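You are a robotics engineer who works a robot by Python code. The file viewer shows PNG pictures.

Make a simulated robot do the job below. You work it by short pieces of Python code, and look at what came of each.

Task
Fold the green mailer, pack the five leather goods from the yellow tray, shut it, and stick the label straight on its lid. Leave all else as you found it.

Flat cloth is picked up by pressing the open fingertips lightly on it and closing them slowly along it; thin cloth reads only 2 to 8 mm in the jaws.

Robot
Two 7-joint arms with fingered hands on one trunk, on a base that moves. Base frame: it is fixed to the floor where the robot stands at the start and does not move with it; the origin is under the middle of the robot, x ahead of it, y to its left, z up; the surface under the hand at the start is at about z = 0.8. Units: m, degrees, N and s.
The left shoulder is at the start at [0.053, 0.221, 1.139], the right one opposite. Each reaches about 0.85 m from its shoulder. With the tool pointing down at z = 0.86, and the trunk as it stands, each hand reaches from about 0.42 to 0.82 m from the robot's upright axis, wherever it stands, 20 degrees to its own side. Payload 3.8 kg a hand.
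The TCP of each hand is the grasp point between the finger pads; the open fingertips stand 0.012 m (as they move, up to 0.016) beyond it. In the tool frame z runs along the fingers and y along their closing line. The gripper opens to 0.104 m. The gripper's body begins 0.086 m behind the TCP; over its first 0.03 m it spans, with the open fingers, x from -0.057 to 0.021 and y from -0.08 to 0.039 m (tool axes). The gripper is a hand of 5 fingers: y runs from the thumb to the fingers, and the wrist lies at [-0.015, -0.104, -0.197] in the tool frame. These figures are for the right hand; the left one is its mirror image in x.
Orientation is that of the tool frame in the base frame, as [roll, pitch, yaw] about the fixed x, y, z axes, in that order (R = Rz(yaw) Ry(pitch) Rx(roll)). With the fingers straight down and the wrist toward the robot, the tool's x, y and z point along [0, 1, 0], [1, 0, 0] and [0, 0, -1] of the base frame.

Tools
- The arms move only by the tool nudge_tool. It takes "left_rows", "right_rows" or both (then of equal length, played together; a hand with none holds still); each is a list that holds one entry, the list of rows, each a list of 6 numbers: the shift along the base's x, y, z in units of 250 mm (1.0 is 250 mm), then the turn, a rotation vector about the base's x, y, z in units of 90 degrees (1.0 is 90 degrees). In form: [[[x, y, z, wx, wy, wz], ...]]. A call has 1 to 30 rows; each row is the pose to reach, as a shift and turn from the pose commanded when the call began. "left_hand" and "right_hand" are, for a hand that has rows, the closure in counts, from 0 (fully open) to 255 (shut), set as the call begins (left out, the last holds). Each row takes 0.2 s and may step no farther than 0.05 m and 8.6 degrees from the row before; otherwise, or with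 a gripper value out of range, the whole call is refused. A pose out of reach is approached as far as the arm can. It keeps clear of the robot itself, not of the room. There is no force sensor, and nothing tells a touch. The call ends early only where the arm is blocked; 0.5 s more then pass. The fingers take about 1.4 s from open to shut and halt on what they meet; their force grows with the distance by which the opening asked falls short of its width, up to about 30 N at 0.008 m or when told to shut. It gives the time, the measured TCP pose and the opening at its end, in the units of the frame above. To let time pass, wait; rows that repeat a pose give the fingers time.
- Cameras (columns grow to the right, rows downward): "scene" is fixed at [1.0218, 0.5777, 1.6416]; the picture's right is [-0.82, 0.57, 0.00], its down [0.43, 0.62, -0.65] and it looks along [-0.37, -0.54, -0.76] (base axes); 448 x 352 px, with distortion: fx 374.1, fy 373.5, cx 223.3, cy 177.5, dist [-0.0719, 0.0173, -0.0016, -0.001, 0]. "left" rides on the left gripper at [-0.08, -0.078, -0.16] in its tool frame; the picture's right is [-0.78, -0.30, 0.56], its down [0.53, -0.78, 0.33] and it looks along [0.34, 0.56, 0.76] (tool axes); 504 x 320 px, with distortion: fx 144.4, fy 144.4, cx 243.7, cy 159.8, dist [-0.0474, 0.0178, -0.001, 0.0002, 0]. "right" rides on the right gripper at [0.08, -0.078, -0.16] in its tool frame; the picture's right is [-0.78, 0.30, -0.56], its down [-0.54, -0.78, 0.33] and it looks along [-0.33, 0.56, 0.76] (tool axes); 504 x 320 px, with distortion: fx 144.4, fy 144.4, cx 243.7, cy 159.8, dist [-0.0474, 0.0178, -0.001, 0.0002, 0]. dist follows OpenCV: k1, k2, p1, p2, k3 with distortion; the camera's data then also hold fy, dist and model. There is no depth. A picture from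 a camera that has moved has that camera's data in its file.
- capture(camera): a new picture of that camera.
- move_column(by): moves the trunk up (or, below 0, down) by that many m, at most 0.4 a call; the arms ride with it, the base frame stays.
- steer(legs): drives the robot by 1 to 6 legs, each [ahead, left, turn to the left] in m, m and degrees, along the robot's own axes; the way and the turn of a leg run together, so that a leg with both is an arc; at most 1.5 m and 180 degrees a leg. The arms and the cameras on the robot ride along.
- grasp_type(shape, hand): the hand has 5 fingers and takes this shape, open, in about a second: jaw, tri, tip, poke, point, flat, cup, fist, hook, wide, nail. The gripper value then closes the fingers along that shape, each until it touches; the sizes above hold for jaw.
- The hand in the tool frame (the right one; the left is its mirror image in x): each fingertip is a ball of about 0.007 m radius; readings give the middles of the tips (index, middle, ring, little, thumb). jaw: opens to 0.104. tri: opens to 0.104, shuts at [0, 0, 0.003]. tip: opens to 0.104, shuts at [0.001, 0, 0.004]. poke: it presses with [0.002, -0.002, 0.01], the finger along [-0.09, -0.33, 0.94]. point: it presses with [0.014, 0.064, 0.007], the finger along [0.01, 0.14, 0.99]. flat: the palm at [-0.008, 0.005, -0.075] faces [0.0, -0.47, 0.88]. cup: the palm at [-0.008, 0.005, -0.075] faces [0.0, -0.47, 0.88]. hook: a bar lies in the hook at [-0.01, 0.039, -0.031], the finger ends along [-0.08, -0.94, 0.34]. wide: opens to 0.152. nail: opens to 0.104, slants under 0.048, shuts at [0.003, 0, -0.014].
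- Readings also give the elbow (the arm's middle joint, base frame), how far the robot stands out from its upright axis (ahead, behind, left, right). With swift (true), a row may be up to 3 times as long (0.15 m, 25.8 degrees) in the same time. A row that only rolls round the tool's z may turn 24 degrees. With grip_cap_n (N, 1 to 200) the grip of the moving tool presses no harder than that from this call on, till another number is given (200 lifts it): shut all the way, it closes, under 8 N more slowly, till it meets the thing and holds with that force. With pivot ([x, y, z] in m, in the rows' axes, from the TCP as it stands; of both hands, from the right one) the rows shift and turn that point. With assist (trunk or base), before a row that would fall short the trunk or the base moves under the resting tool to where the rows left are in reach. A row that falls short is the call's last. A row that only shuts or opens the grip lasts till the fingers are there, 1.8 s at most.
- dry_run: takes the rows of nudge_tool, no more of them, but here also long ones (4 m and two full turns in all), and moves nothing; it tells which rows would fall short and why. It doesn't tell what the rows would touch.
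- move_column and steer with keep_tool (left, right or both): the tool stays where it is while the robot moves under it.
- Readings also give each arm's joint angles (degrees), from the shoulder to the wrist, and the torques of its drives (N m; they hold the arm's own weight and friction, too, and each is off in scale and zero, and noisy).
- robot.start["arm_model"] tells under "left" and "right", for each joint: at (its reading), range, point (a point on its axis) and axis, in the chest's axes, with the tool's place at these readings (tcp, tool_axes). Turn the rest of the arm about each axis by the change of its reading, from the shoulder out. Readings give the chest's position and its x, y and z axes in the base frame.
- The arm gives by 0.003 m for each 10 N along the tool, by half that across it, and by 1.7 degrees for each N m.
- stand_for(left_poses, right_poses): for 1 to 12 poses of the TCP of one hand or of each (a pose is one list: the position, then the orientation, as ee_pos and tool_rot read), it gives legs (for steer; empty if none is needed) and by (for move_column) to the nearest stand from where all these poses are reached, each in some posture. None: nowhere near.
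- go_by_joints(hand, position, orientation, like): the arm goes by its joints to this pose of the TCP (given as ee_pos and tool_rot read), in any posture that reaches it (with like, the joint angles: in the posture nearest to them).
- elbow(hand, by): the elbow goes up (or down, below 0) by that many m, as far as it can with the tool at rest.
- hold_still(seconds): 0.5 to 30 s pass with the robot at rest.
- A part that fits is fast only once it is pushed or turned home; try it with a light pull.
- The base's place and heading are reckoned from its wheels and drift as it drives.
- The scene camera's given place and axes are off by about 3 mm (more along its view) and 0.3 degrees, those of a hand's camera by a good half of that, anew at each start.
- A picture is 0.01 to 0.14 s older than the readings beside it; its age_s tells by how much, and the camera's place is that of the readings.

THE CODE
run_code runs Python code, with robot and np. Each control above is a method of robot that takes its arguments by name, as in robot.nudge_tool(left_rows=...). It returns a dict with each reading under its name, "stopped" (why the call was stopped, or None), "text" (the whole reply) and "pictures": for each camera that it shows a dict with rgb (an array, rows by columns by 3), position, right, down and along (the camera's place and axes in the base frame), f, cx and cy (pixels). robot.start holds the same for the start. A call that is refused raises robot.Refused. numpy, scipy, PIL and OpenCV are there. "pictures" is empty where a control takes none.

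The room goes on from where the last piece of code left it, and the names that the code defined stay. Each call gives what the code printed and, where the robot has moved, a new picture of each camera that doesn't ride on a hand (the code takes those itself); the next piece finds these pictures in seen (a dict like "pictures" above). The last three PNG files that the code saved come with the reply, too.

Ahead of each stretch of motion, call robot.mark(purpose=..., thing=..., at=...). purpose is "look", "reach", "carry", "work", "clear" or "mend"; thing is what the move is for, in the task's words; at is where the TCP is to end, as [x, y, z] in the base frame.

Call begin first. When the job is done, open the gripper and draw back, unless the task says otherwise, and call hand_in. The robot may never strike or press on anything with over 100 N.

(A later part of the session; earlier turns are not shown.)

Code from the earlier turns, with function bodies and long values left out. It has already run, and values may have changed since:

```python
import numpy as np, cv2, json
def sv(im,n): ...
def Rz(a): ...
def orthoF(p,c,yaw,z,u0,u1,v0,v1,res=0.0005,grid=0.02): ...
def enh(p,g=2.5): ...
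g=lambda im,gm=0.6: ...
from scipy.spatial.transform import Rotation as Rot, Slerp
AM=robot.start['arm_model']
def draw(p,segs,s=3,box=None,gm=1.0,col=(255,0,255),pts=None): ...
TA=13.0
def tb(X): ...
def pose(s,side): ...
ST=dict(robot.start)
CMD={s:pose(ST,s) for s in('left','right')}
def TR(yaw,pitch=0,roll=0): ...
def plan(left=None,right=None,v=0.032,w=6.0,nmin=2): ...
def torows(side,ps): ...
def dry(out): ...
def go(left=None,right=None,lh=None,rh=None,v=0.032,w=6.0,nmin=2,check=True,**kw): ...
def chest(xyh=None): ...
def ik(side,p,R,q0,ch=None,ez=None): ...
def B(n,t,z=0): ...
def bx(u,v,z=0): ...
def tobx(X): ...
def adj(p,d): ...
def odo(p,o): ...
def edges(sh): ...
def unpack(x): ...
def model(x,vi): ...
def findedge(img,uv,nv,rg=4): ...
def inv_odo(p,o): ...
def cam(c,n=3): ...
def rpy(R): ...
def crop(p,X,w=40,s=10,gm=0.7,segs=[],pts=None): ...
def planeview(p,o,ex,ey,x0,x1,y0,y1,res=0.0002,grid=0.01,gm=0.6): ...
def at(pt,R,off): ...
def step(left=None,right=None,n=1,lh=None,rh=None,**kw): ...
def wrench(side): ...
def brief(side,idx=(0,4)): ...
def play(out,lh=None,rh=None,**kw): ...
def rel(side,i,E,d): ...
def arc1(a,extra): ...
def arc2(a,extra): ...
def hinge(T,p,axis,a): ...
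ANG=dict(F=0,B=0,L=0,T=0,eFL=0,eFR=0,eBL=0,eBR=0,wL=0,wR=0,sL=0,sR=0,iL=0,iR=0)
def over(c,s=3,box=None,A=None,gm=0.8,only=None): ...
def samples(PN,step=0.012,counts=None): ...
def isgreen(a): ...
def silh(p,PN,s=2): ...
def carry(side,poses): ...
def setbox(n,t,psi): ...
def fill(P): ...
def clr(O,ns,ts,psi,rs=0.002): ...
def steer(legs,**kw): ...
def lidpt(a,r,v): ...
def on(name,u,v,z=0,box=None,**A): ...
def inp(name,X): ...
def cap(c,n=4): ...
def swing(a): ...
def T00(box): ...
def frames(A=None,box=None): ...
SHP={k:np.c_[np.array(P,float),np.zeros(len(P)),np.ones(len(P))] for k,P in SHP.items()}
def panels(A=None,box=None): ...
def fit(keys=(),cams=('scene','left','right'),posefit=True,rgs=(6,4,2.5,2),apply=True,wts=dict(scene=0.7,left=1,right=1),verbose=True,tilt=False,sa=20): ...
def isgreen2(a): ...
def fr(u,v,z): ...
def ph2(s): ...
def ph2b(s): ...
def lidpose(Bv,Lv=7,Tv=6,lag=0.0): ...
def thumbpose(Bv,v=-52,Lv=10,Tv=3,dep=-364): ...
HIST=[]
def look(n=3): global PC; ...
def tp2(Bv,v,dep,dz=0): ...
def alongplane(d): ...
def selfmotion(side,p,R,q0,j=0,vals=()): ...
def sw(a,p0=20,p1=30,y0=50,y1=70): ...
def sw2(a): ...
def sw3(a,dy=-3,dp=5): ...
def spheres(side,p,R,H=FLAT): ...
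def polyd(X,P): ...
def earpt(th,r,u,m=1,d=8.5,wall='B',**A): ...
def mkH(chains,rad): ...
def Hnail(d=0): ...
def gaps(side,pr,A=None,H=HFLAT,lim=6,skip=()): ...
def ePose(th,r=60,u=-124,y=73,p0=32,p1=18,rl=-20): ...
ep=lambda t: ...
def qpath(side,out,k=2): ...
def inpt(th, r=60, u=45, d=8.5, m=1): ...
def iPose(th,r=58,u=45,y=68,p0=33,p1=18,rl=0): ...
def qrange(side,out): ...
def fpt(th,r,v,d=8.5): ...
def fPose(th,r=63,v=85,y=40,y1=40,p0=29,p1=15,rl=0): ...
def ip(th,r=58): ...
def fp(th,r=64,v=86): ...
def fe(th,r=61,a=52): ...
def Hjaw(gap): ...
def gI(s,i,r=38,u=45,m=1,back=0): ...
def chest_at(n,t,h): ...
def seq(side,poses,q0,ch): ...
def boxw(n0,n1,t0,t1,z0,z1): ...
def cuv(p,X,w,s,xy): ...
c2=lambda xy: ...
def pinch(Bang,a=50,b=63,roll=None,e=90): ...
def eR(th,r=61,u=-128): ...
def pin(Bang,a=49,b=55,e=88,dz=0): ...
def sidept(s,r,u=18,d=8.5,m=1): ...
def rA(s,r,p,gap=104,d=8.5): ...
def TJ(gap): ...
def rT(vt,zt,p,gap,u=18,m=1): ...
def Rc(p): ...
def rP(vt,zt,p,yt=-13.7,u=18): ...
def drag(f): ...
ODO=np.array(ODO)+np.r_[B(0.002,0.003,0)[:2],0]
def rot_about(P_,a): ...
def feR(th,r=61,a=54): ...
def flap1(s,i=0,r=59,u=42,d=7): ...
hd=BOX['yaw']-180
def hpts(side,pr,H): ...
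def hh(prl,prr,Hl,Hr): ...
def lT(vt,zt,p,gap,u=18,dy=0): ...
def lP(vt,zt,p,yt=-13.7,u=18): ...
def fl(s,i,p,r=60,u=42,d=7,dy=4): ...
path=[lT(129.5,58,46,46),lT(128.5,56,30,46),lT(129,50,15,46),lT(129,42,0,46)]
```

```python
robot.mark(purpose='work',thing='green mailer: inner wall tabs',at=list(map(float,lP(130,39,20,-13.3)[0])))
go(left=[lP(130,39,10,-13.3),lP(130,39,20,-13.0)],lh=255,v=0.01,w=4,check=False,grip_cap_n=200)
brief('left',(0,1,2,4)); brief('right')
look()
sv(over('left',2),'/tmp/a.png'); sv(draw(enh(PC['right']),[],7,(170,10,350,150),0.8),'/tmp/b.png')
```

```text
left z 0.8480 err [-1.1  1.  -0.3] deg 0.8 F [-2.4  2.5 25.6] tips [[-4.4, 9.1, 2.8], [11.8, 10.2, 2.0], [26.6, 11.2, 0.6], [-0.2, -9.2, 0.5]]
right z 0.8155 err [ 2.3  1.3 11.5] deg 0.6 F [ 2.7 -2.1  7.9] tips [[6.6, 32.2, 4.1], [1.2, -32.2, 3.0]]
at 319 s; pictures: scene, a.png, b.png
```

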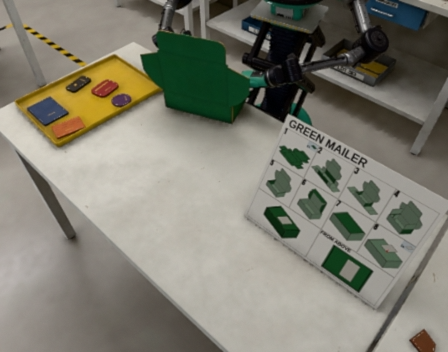

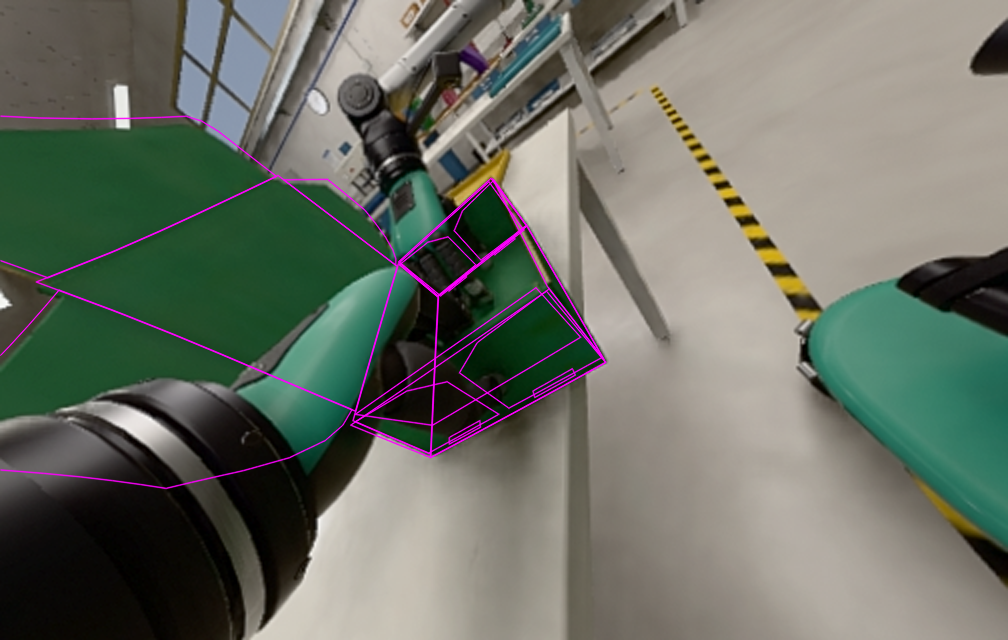

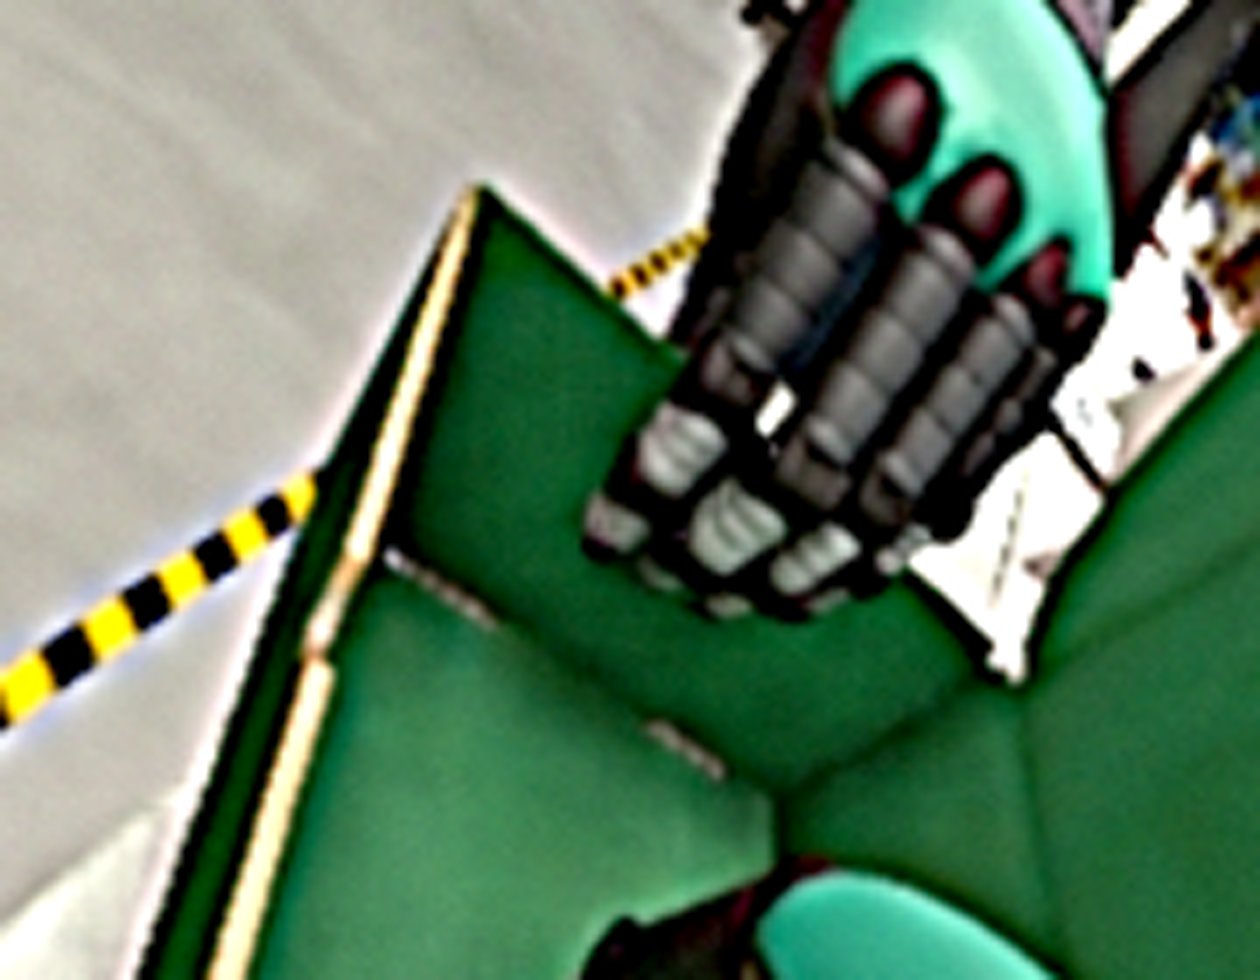

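```python
t,R=CMD['left']; th=tobx(t+R@np.array([0,-0.0092,0.002])); print(th)
vt,zt=-th[1],th[2]
robot.mark(purpose='work',thing='green mailer: inner wall tabs',at=list(map(float,lP(vt,zt-9,-12,-9.2)[0])))
go(left=[lP(vt,zt-2,8,-9.2),lP(vt,zt-6,-3,-9.2),lP(vt,zt-9,-12,-9.2)],v=0.01,w=5,check=True)
brief('left',(0,1,2,4)); brief('right')
look()
sv(over('left',2),'/tmp/a.png'); sv(draw(enh(PC['right']),[],7,(170,10,350,150),0.8),'/tmp/b.png')
```

```text
[  18.     -126.4292   40.2997]
dry(8 rows): every row is in reach
left z 0.8446 err [ 0.8 -1.3 10.3] deg 0.9 F [1.1 0.6 7.8] tips [[-7.5, 6.2, 1.9], [9.6, 7.3, 0.4], [27.7, 6.6, -1.1], [-1.2, -11.4, 2.5]]
right z 0.8157 err [-0.1  1.6 11.7] deg 0.7 F [ 1.4 -4.5  9.7] tips [[6.6, 32.2, 4.1], [-0.2, -31.6, 2.8]]
at 321 s; pictures: scene, a.png, b.png
```

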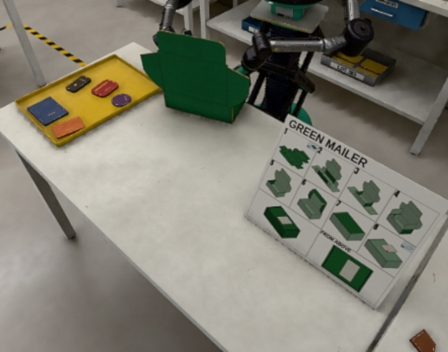

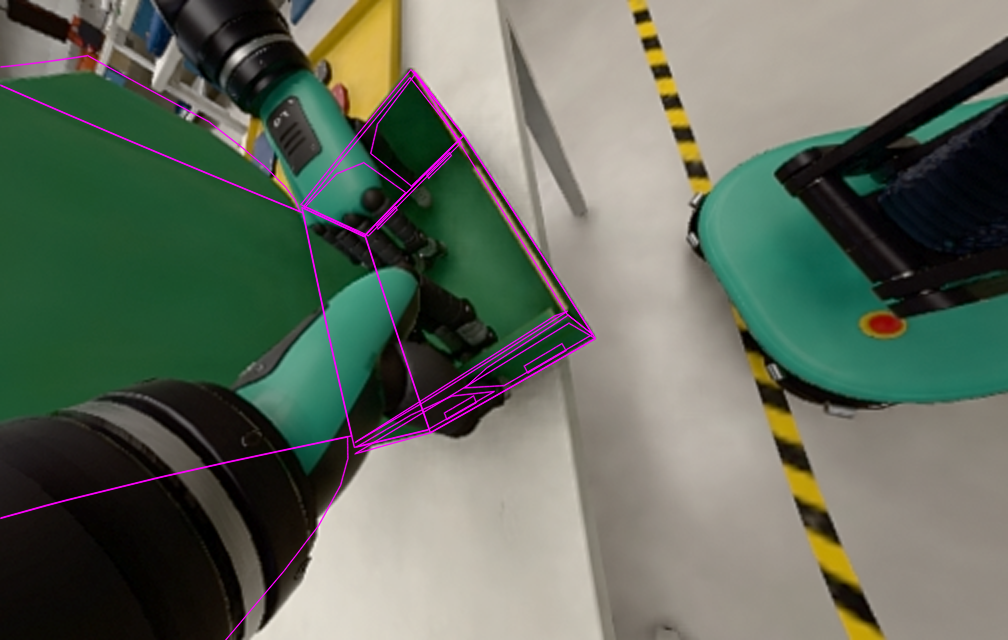

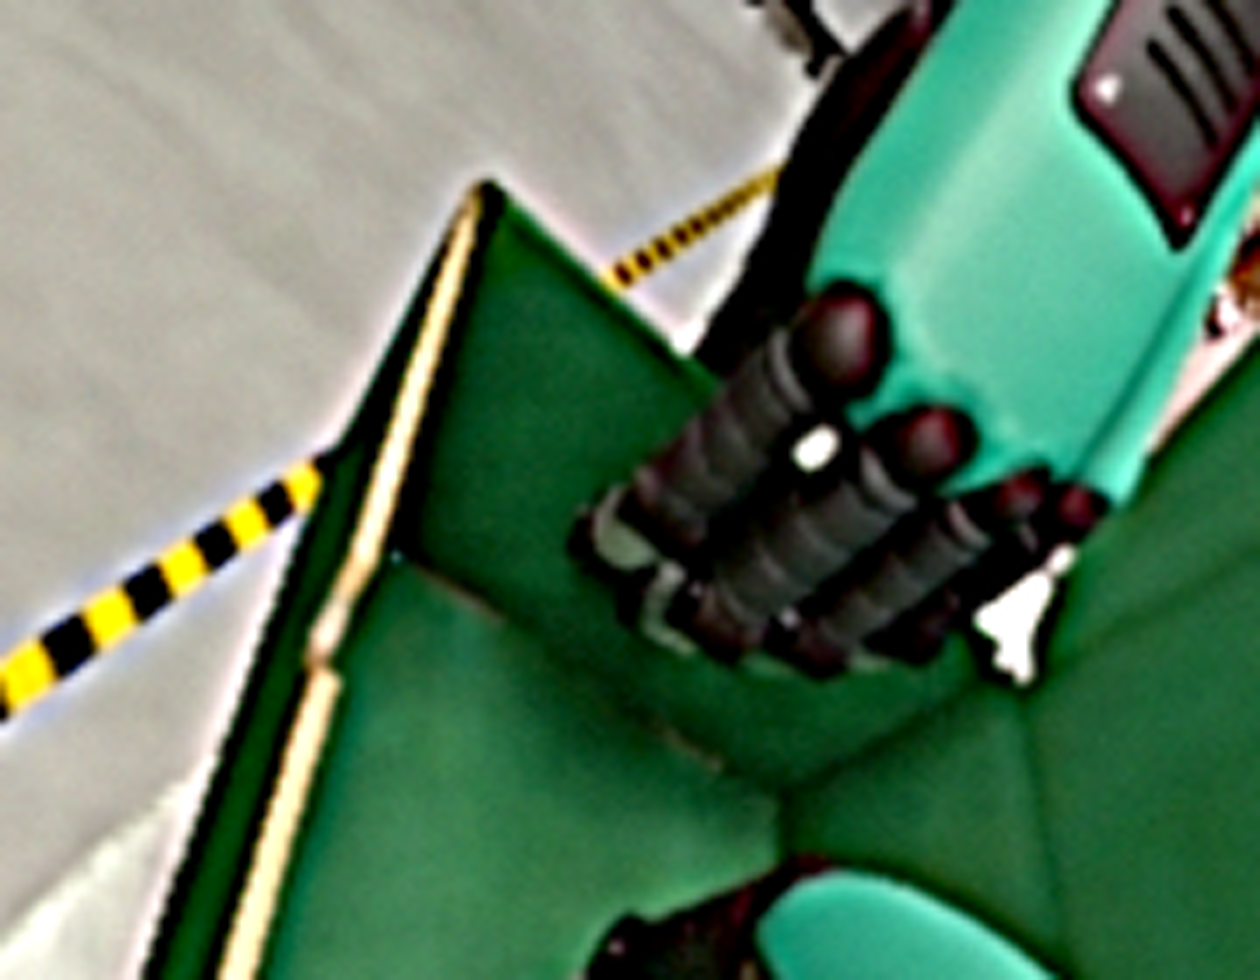

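```python
print(ODO)
print({k:np.round(v).tolist() for k,v in SHP.items() if k in('wL','T','L')})
p=cam('scene',6)
sv(draw(p,[],8,(5,45,175,155),0.8),'/tmp/a.png')
sv(draw(enh(p,1.5),[],6,(240,110,448,315),1.0),'/tmp/b.png')
```

```text
[ 0.002  -0.0033 -0.2241]
{'L': [[-158.0, 113.0, 0.0, 1.0], [-316.0, 113.0, 0.0, 1.0], [-316.0, -113.0, 0.0, 1.0], [-158.0, -113.0, 0.0, 1.0]], 'T': [[-316.0, 109.0, 0.0, 1.0], [-371.0, 109.0, 0.0, 1.0], [-382.0, 104.0, 0.0, 1.0], [-387.0, 94.0, 0.0, 1.0], [-387.0, -94.0, 0.0, 1.0], [-382.0, -104.0, 0.0, 1.0], [-371.0, -109.0, 0.0, 1.0], [-316.0, -109.0, 0.0, 1.0]], 'wL': [[-161.0, 113.0, 0.0, 1.0], [-164.0, 127.0, 0.0, 1.0], [-172.0, 141.0, 0.0, 1.0], [-188.0, 157.0, 0.0, 1.0], [-206.0, 169.0, 0.0, 1.0], [-229.0, 182.0, 0.0, 1.0], [-286.0, 182.0, 0.0, 1.0], [-310.0, 113.0, 0.0, 1.0]]}
at 321 s; pictures: a.png, b.png
```

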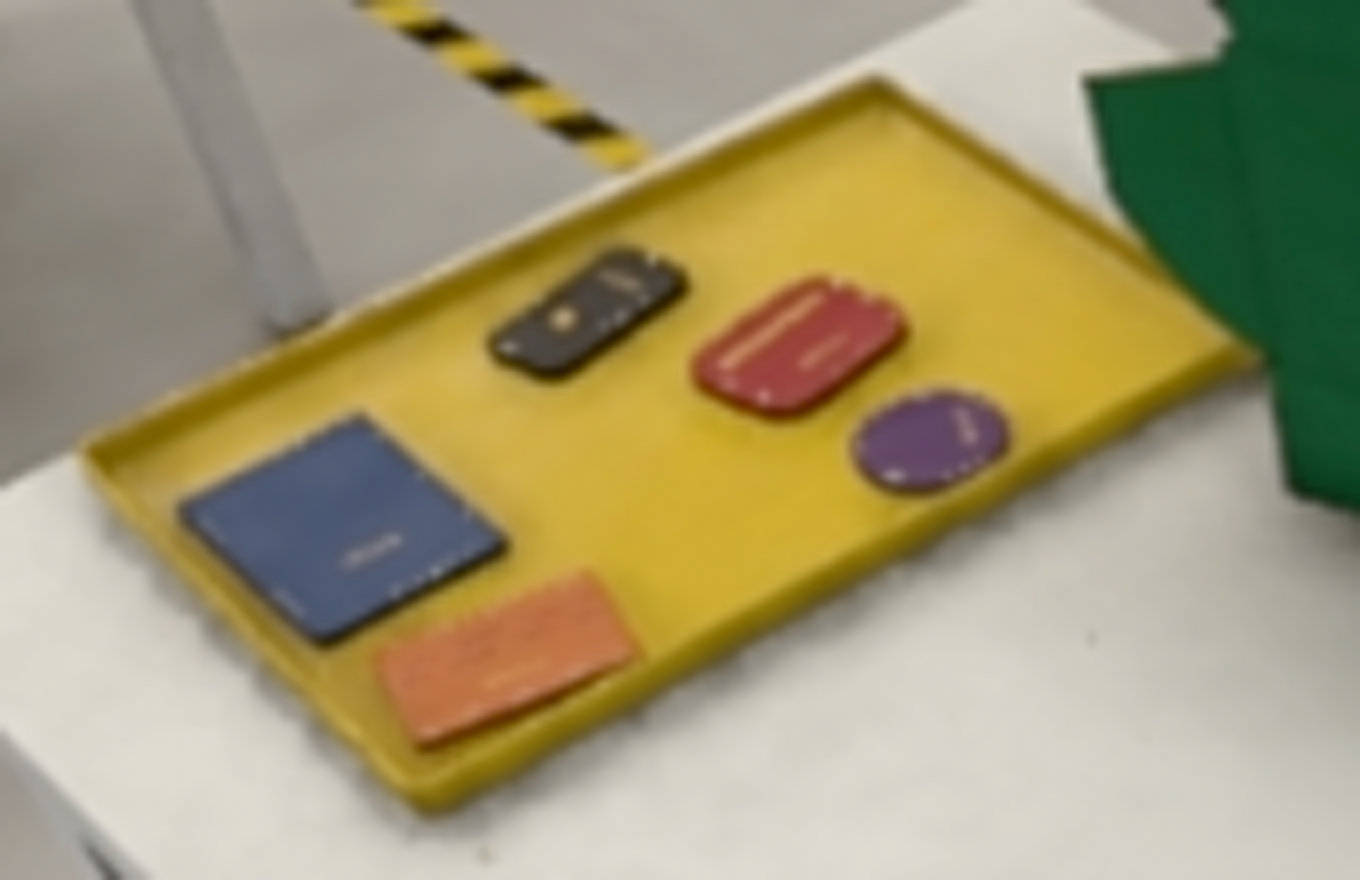

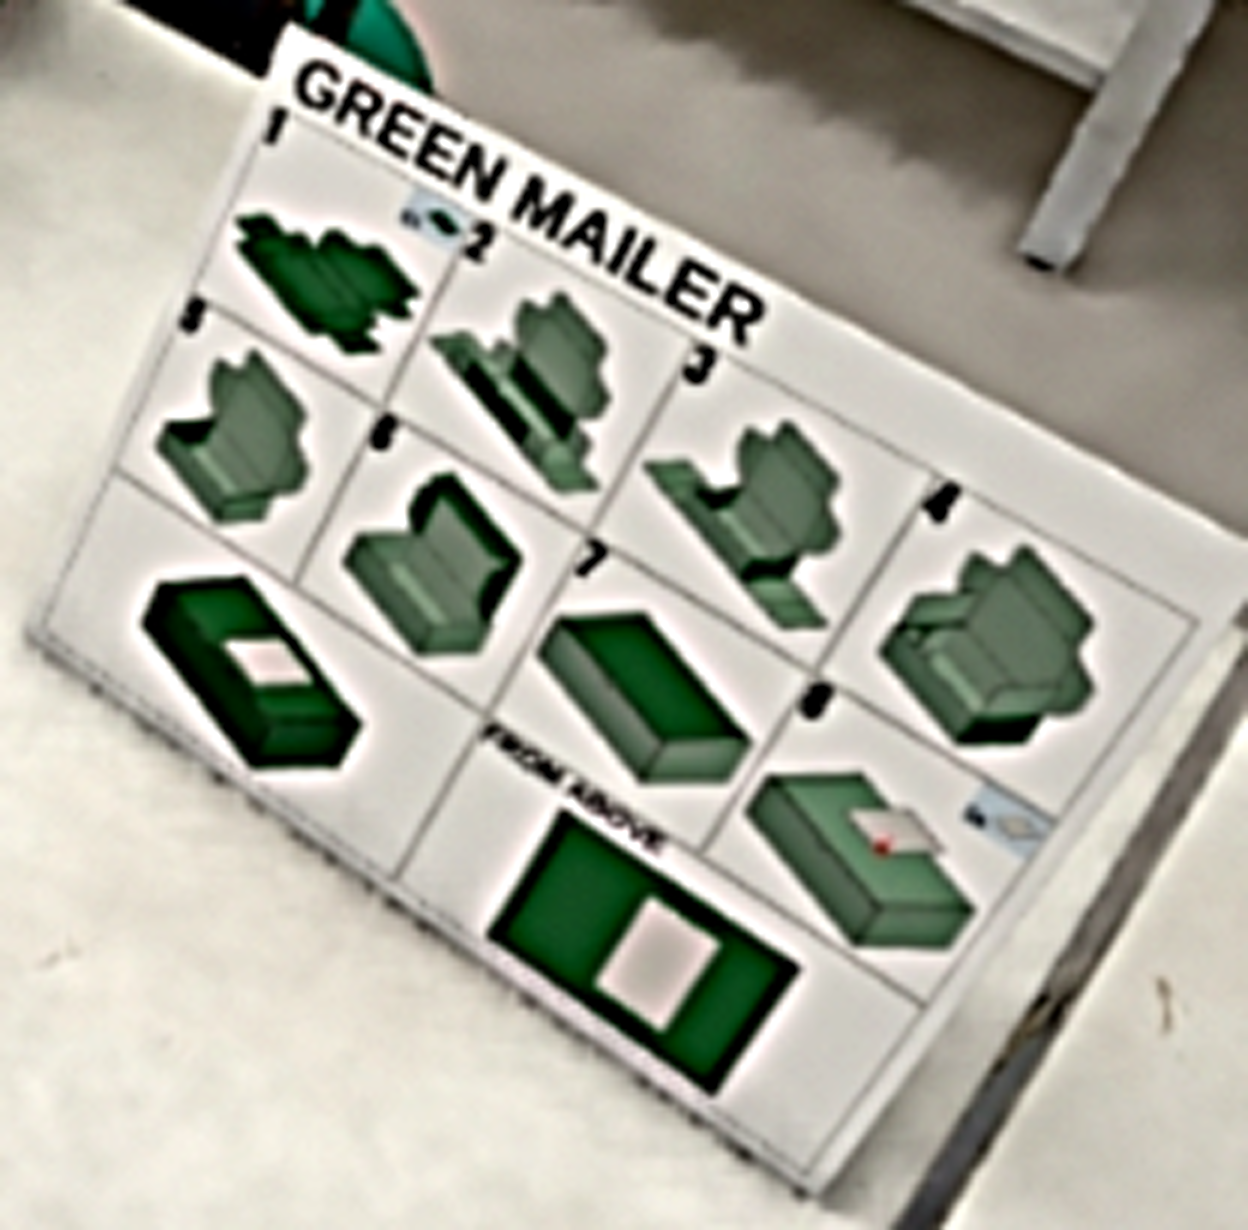

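```python
p=cam('scene',10)
q=dict(p); q['rgb']=g(p['rgb'],0.8)
sv(orthoF(q,(0,0),TA,0.815,0.38,0.92,-1.0,-0.56,res=0.0005,grid=0.02),'/tmp/a.png')
print(AM['right']['range'], ST['right_joint angles'], ST['left_joint angles'], ST['chest position'], ST['chest axes'])
print({k:v for k,v in ST.items() if 'stands' in k or 'out' in k})
```

```text
[[-66.0, 170.0], [-23.0, 147.0], [-147.0, 147.0], [2.0, 144.0], [-164.0, 164.0], [-115.0, 115.0], [-172.0, 172.0]] [68.2, 31.7, -62.3, 70.4, 93.7, -70.0, -60.0] [71.6, 32.3, -65.9, 85.0, 80.8, -75.0, -35.4] [-0.0721, -0.5349, 1.1467] [[0.8978, 0.4159, -0.1445], [-0.4204, 0.9073, -0.0005], [0.1309, 0.0612, 0.9895]]
{'stands out': [0.63, 0.36, 0.433, 0.43], "right joints allow a turn about the tool's z of": [210.0, -50.0], "left joints allow a turn about the tool's z of": [80.0, -210.0]}
at 321 s; pictures: a.png
```

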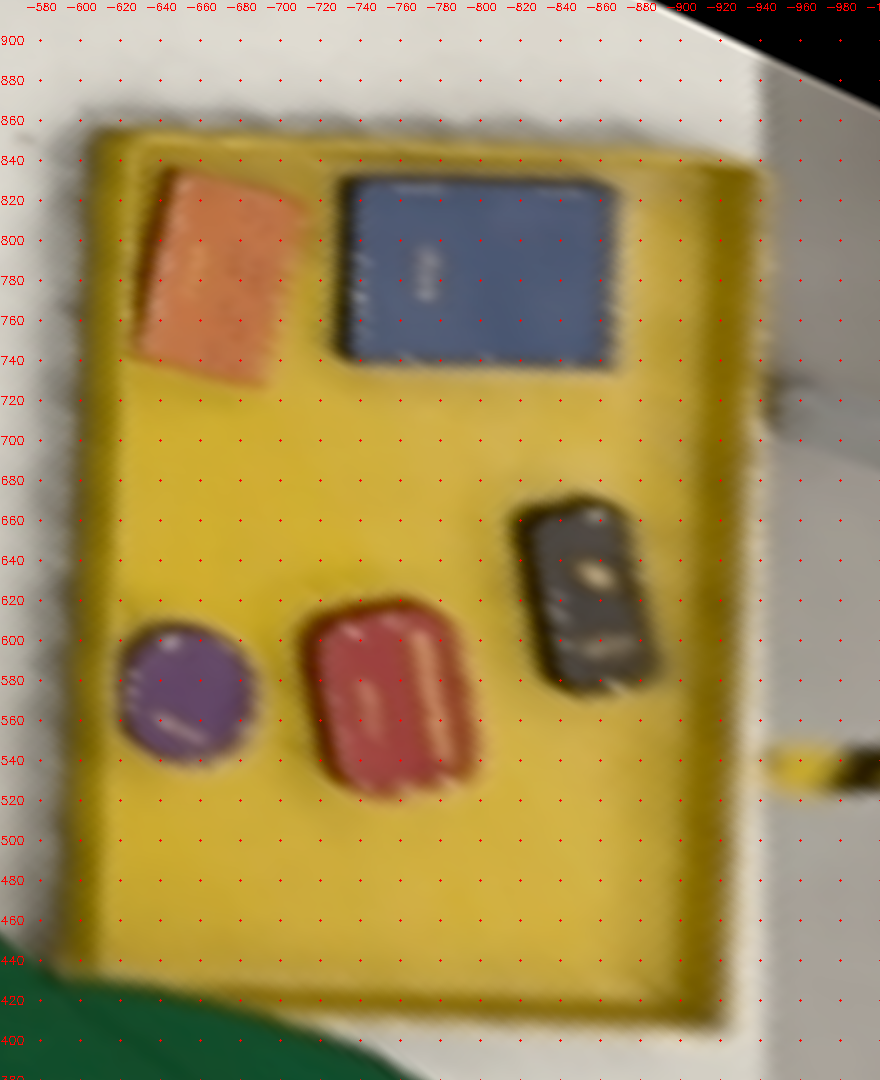

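```python
print(len(HIST))
pl=HIST[-1][1]['left']; pr_=HIST[-1][1]['right']
ims=[]
for pp in (HIST[-4][1]['left'],HIST[-1][1]['left'],pr_):
    q=dict(pp); q['rgb']=g(pp['rgb'],0.8)
    ims.append(orthoF(q,(0,0),TA,0.0,-0.7,0.7,-1.3,0.1,res=0.003,grid=0.1))
sv(np.hstack(ims),'/tmp/a.png')
# leg foot in several left views
for k,uv in ((-5,(830/2,548/2)),(-4,(870/2,578/2))):
    pass
for k in range(-9,0):
    print(k,HIST[k][0]['time'] if 'time' in HIST[k][0] else '', tb(HIST[k][1]['left']['position']))
```

```text
83
-9  [ 0.1478 -0.2382  1.0427]
-8  [ 0.1687 -0.2901  1.0472]
-7  [ 0.1844 -0.3279  1.0213]
-6  [ 0.117  -0.102   0.9622]
-5  [ 0.1652 -0.1929  0.9142]
-4  [ 0.2062 -0.297   1.0068]
-3  [ 0.2003 -0.2822  1.0027]
-2  [ 0.1813 -0.2354  0.969 ]
-1  [ 0.2115 -0.3147  1.0131]
at 321 s; pictures: a.png
```

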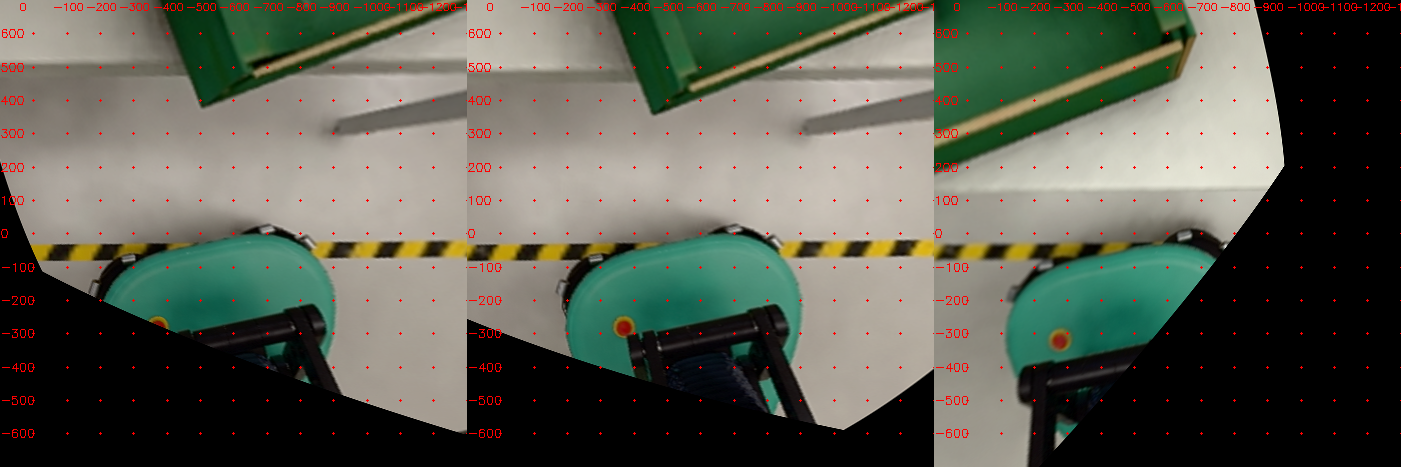

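```python
def chinfo(S):
    x,y,h=S['robot x, y, heading']; c=Rz(-h)@(np.array(S['chest position'])-[x,y,0]); A=np.array(S['chest axes']); return c.round(4),round(np.degrees(np.arcsin(-A[0][2])),1)
print(chinfo(robot.start)); print(set((tuple(chinfo(h[0])[0].round(2)),chinfo(h[0])[1]) for h in HIST))
def lst(pr): return list(map(float,pr[0]))+list(map(float,Rot.from_matrix(pr[1]).as_euler('xyz',degrees=True)))
picks={'pass_w':(B(0.783,-0.80,0.815),TR(TA+89)),'pass':(B(0.783,-0.80,0.815),TR(TA-1)),'card_s':(B(0.781,-0.669,0.815),TR(TA+79)),'card_l':(B(0.781,-0.669,0.815),TR(TA-11)),
 'key':(B(0.622,-0.855,0.818),TR(TA+102)),'key_l':(B(0.622,-0.855,0.818),TR(TA+12)),'red':(B(0.57,-0.757,0.818),TR(TA+100)),'red_l':(B(0.57,-0.757,0.818),TR(TA+10)),'purple':(B(0.573,-0.654,0.815),TR(TA+30))}
q0=np.array(ST['right_joint angles'])
for st in [(0.05,-0.62,10),(0.05,-0.62,25),(0.05,-0.60,35),(0.0,-0.58,30)]:
    ch=chest_at(st[0],st[1],st[2]+TA); print(st)
    for k,pr in list(picks.items())+[('box%d_%d'%(int(n*1000),h),(B(n,-0.39,0.83),TR(TA+h))) for n in (0.37,0.42) for h in (0,45,90)]:
        q,e,pts=ik('right',*pr,q0,ch=ch); print('  ',k,'e %.1f'%e,q.round(0),'ws %.3f'%np.linalg.norm(pts[5]-pts[1]))
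r=robot.stand_for(right_poses=[lst(picks[k]) for k in('pass_w','card_s','key','red')]+[lst((B(0.40,-0.39,0.83),TR(TA+90)))]); print(r['text'])
```

```text
(array([ 0.0143, -0.001 ,  1.1453]), np.float64(8.6))
{((np.float64(0.02), np.float64(-0.0), np.float64(1.15)), np.float64(8.4)), ((np.float64(0.01), np.float64(-0.0), np.float64(1.15)), np.float64(8.5)), ((np.float64(0.01), np.float64(0.0), np.float64(1.15)), np.float64(8.4)), ((np.float64(0.01), np.float64(-0.0), np.float64(1.15)), np.float64(8.6)), ((np.float64(0.01), np.float64(-0.0), np.float64(1.15)), np.float64(8.2)), ((np.float64(0.02), np.float64(-0.0), np.float64(1.15)), np.float64(8.5)), ((np.float64(0.01), np.float64(-0.0), np.float64(1.14)), np.float64(8.5)), ((np.float64(0.02), np.float64(0.0), np.float64(1.14)), np.float64(8.5)), ((np.float64(0.01), np.float64(-0.0), np.float64(1.15)), np.float64(8.3)), ((np.float64(0.02), np.float64(-0.0), np.float64(1.14)), np.float64(8.6))}
(0.05, -0.62, 10)
   pass_w e 33.3 [ 82.  20. -46.  11.  87. -77. -97.] ws 0.623
   pass e 0.0 [ 64.  38. -52.  66.  39. -60.  35.] ws 0.553
   card_s e 18.9 [ 85.  10. -75.  11. 112. -65. -80.] ws 0.623
   card_l e 0.0 [ 71.  20. -62.  56.  29. -68.  57.] ws 0.575
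   key e 0.0 [ 62.  55. -54.  68. 107. -84. -88.] ws 0.548
   key_l e 0.0 [ 36.  71. -40. 109.  50. -54.  37.] ws 0.407
   red e 0.0 [ 59.  58. -58.  90. 104. -72. -69.] ws 0.480
   red_l e 0.0 [ 28.  56. -34. 122.  31. -72.  47.] ws 0.355
   purple e 0.0 [ 41.  44. -46. 114.  35. -70.  32.] ws 0.388
   box370_0 e 0.0 [  54.   -9.  -81.   97.    7. -113.   91.] ws 0.456
   box370_45 e 0.0 [ 57.   6. -80. 109.  21. -86.  56.] ws 0.408
   box370_90 e 0.0 [ 57.  11. -71. 104.  51. -69.   1.] ws 0.430
   box420_0 e 0.0 [  53.   -9.  -74.   92.    4. -108.   83.] ws 0.473
   box420_45 e 0.0 [ 62.   8. -79. 104.  27. -80.  53.] ws 0.431
   box420_90 e 0.0 [ 61.  11. -70.  96.  57. -66.  -6.] ws 0.460
(0.05, -0.62, 25)
   pass_w e 3.0 [ 78.  38. -37.  11.  84. -86. -99.] ws 0.623
   pass e 0.0 [ 41.  60. -33.  83.  42. -61.  41.] ws 0.504
   card_s e 0.0 [ 71.  42. -55.  43.  98. -68. -66.] ws 0.599
   card_l e 0.0 [ 56.  43. -47.  78.  27. -75.  62.] ws 0.519
   key e 0.0 [ 56.  85. -65.  82. 128. -70. -94.] ws 0.508
   key_l e 0.1 [ -8.  32.  30. 119.  36. -77.   6.] ws 0.367
   red e 0.0 [ 57.  86. -68. 103. 121. -57. -75.] ws 0.434
   red_l e 0.0 [ 61.  94. -79. 133.  34. -54.  76.] ws 0.306
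   purple e 0.0 [ 35.  74. -47. 126.  39. -58.  52.] ws 0.335
   box370_0 e 0.0 [  71.    6.  -89.  107.   30. -115.  115.] ws 0.416
   box370_45 e 0.0 [ 44.  17. -67. 120.  11. -94.  54.] ws 0.362
   box370_90 e 0.0 [ 49.  26. -62. 116.  45. -72.   8.] ws 0.378
   box420_0 e 0.0 [  60.    9.  -76.  104.   16. -114.   99.] ws 0.428
   box420_45 e 0.0 [ 50.  21. -65. 116.  19. -88.  53.] ws 0.381
   box420_90 e 0.0 [ 53.  28. -62. 110.  53. -68.   2.] ws 0.406
(0.05, -0.6, 35)
   pass_w e 0.0 [ 61.  64. -47.  34. 112. -82. -93.] ws 0.610
   pass e 0.0 [ 13.  40.  23.  90.  25. -74.  17.] ws 0.480
   card_s e 0.0 [ 51.  60. -36.  58.  99. -68. -63.] ws 0.571
   card_l e 0.0 [ 38.  61. -31.  90.  32. -74.  65.] ws 0.481
   key e 0.0 [  69.  102.  -88.   85.  140.  -67. -104.] ws 0.499
   key_l e 0.0 [  89.  122. -107.  121.   55.  -34.   41.] ws 0.357
   red e 0.0 [ 69. 105. -88. 107. 132. -52. -86.] ws 0.417
   red_l e 0.0 [  89.  116. -110.  137.   33.  -49.   70.] ws 0.282
   purple e 0.0 [ 68.  98. -88. 134.  36. -44.  65.] ws 0.301
   box370_0 e 0.0 [  78.   20.  -94.  119.   40. -115.  129.] ws 0.367
   box370_45 e 0.0 [ 36.  29. -60. 131.   9. -97.  58.] ws 0.311
   box370_90 e 0.0 [ 41.  41. -54. 128.  44. -71.  13.] ws 0.326
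   box420_0 e 0.0 [  67.   25.  -82.  117.   28. -115.  113.] ws 0.377
   box420_45 e 0.0 [ 44.  36. -60. 128.  18. -89.  58.] ws 0.329
   box420_90 e 0.0 [ 46.  45. -55. 122.  52. -66.   8.] ws 0.353
(0.0, -0.58, 30)
   pass_w e 32.6 [  76.   45.  -22.   11.   73.  -83. -103.] ws 0.623
   pass e 0.0 [ 34.  58. -14.  70.  43. -59.  26.] ws 0.542
   card_s e 7.0 [ 78.  35. -29.  11.  77. -75. -86.] ws 0.623
   card_l e 0.0 [ 57.  52. -46.  70.  34. -67.  56.] ws 0.541
   key e 0.0 [  54.   84.  -63.   64.  132.  -78. -104.] ws 0.558
   key_l e 0.0 [ -9.  36.  40. 108.  43. -74.  -1.] ws 0.414
   red e 0.0 [ 60.  91. -72.  91. 130. -61. -87.] ws 0.477
   red_l e 0.0 [ -7.  23.  30. 125.  25. -82.   8.] ws 0.341
   purple e 0.0 [  0.  33.  14. 121.  33. -78.   6.] ws 0.359
   box370_0 e 0.0 [  64.   23.  -81.  117.   24. -115.  108.] ws 0.375
   box370_45 e 0.0 [ 40.  32. -58. 127.  17. -89.  52.] ws 0.330
   box370_90 e 0.0 [ 47.  42. -56. 121.  54. -66.   4.] ws 0.358
   box420_0 e 0.1 [  57.   24.  -70.  113.   17. -112.   95.] ws 0.393
   box420_45 e 0.0 [ 49.  38. -60. 122.  25. -82.  53.] ws 0.356
   box420_90 e 0.0 [ 52.  44. -57. 113.  61. -62.  -3.] ws 0.392
legs: [[0.3, -0.15, 0.0], [0.0, 0.0, 15.0]]
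by: -0.1
at 321 s; pictures: scene
```

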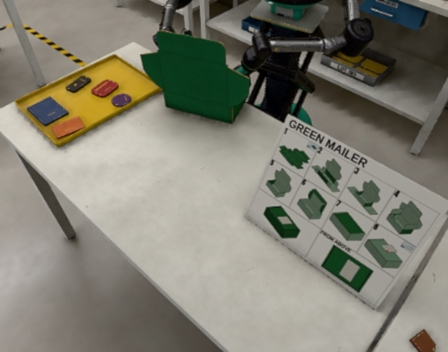

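```python
t,R=pose(ST,'left'); tc=tobx(t); print(tc)
vw=-tc[1]   # wall middle
p1=(bx(18,-vw-1,tc[2]+3),TR(hd-90,-8))
robot.mark(purpose='clear',thing='green mailer: inner wall',at=list(map(float,bx(18,-vw,98))))
go(left=[p1],lh=205,v=0.01,w=4,nmin=3,check=False)
brief('left',(0,1,2,4))
p2=(bx(18,-vw-1,75),TR(hd-90,-4)); p3=(bx(18,-vw-2,97),TR(hd-90,0))
go(left=[p2,p3],v=0.025,w=4,check=False)
brief('left',(0,1,2,4)); brief('right')
look(); ANG.update(sR=90,iR=180)
sv(over('left',3),'/tmp/a.png'); sv(draw(enh(PC['right']),[],7,(170,10,350,150),0.8),'/tmp/b.png')
```

```text
[  18.0209 -115.4814   41.6   ]
left z 0.8477 err [-0.1  1.5  0.1] deg 0.2 F [-2.   4.2 26.5] tips [[-6.9, 12.2, 2.7], [9.4, 12.5, 1.4], [26.8, 14.9, -1.4], [0.5, -18.4, 2.0]]
left z 0.9000 err [-0.6  0.3  0. ] deg 0.2 F [-2.5  4.1 26. ] tips [[-5.7, 16.5, 4.0], [10.6, 16.8, 4.0], [27.7, 18.4, -0.3], [0.2, -19.2, 3.1]]
right z 0.8149 err [-0.6  1.7 10.9] deg 0.6 F [ 4.  -4.2  9.1] tips [[6.5, 33.2, 4.5], [-0.2, -32.6, 3.4]]
at 323 s; pictures: scene, a.png, b.png
```

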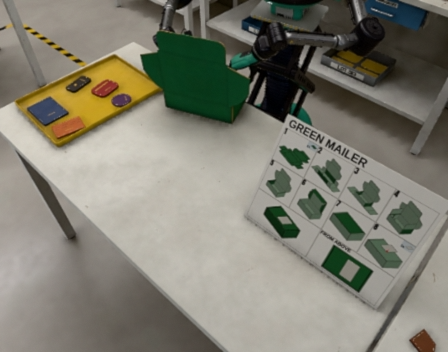

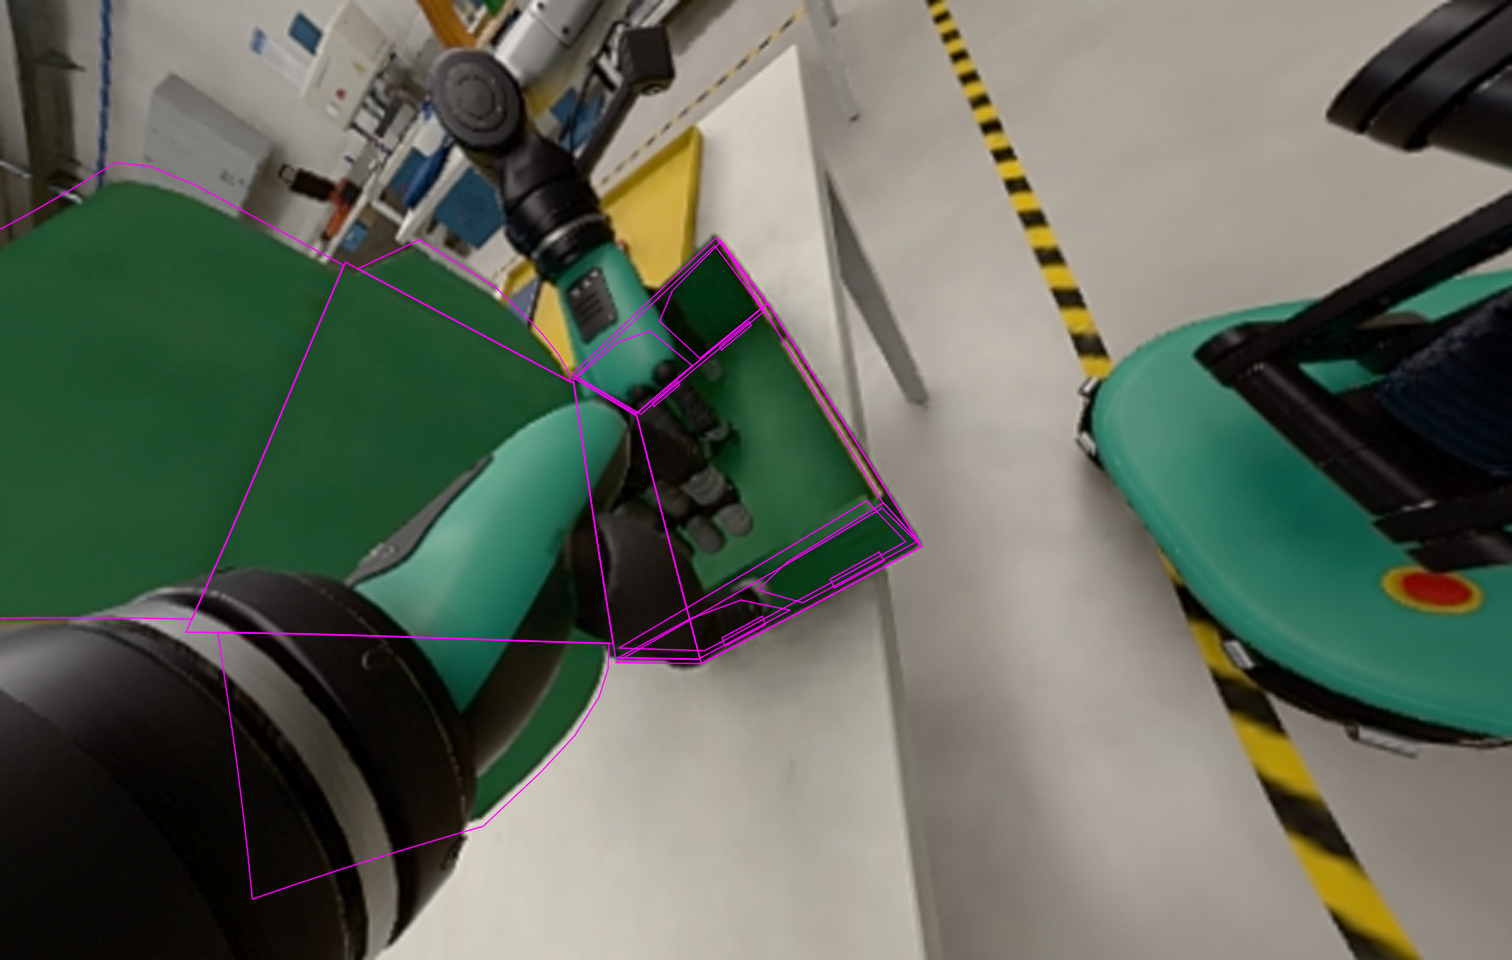

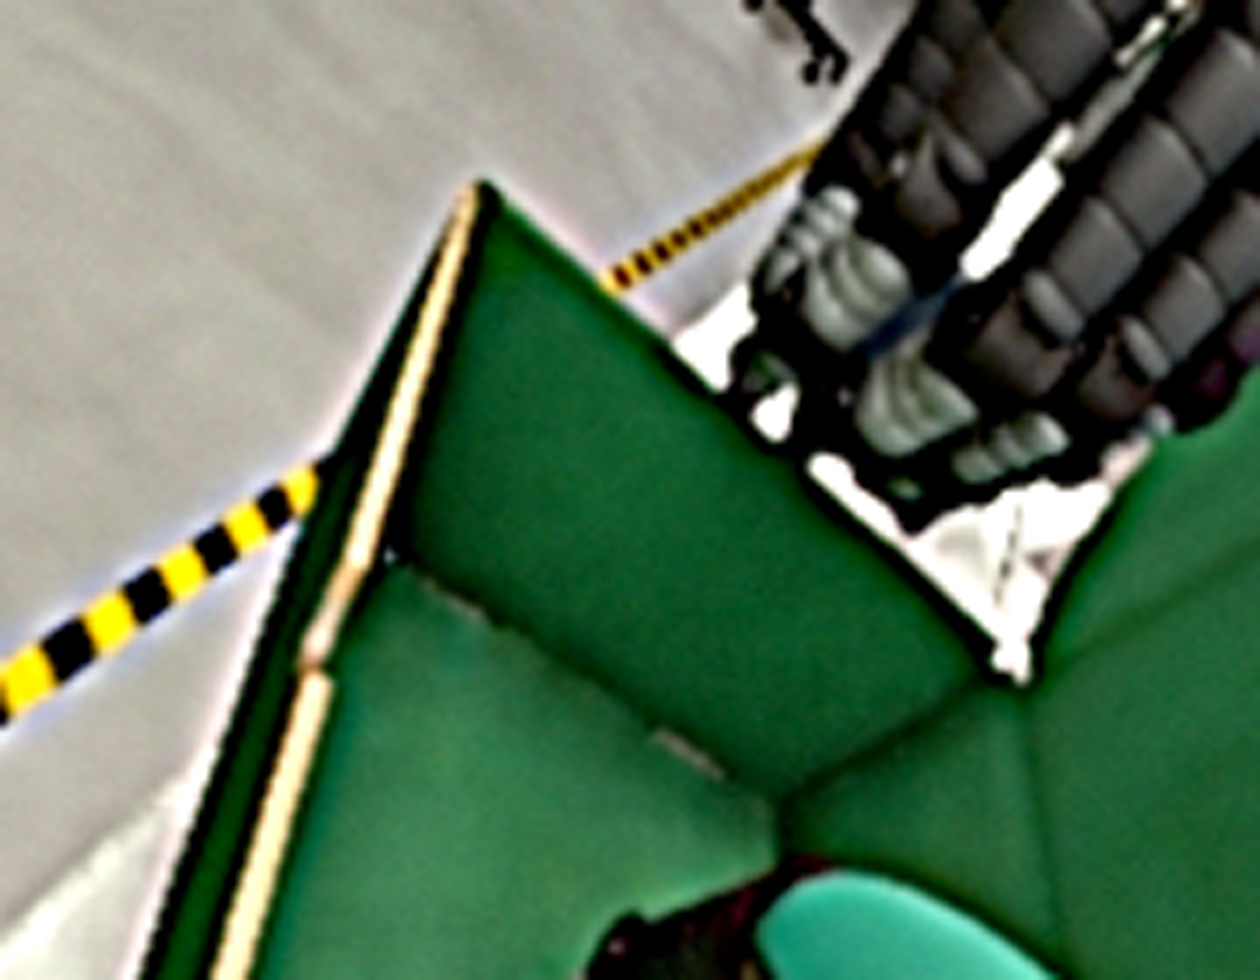

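```python
Rl=TR(hd-90,0); off=np.array([0.002,0.0166,0.004])
pa=at(bx(2,-117.5,91),Rl,off); pb=at(bx(2,-117.5,73),Rl,off)
robot.mark(purpose='work',thing='green mailer: top of inner wall',at=list(map(float,pb[0])))
go(left=[pa,pb],v=0.01,nmin=4,check=False)
brief('left',(0,1,2,4)); brief('right')
t,R=pose(ST,'left'); print([tobx(t+R@np.array(x)).round(1) for x in ST['left_fingertips']])
look()
sv(over('left',3),'/tmp/a.png'); sv(draw(enh(PC['right']),[],7,(170,10,350,150),0.8),'/tmp/b.png')
```

```text
left z 0.8917 err [ 2.4 -2.6 11.7] deg 1.1 F [-4.5  6.9  7.8] tips [[-5.0, 15.1, 2.1], [10.9, 15.1, 2.0], [27.7, 18.4, -0.3], [0.2, -19.2, 3.1]]
right z 0.8166 err [-1.   3.3 12.6] deg 0.6 F [ 2.8 -7.8 10.6] tips [[6.5, 33.2, 4.5], [-0.8, -33.5, 3.1]]
[array([   8.4, -115.5,   86.8]), array([  -7.5, -115.5,   87. ]), array([ -24.2, -112.2,   89.5]), array([ -40.2, -111.3,  100.9]), array([   3.2, -149.7,   85.3])]
at 325 s; pictures: scene, a.png, b.png
```

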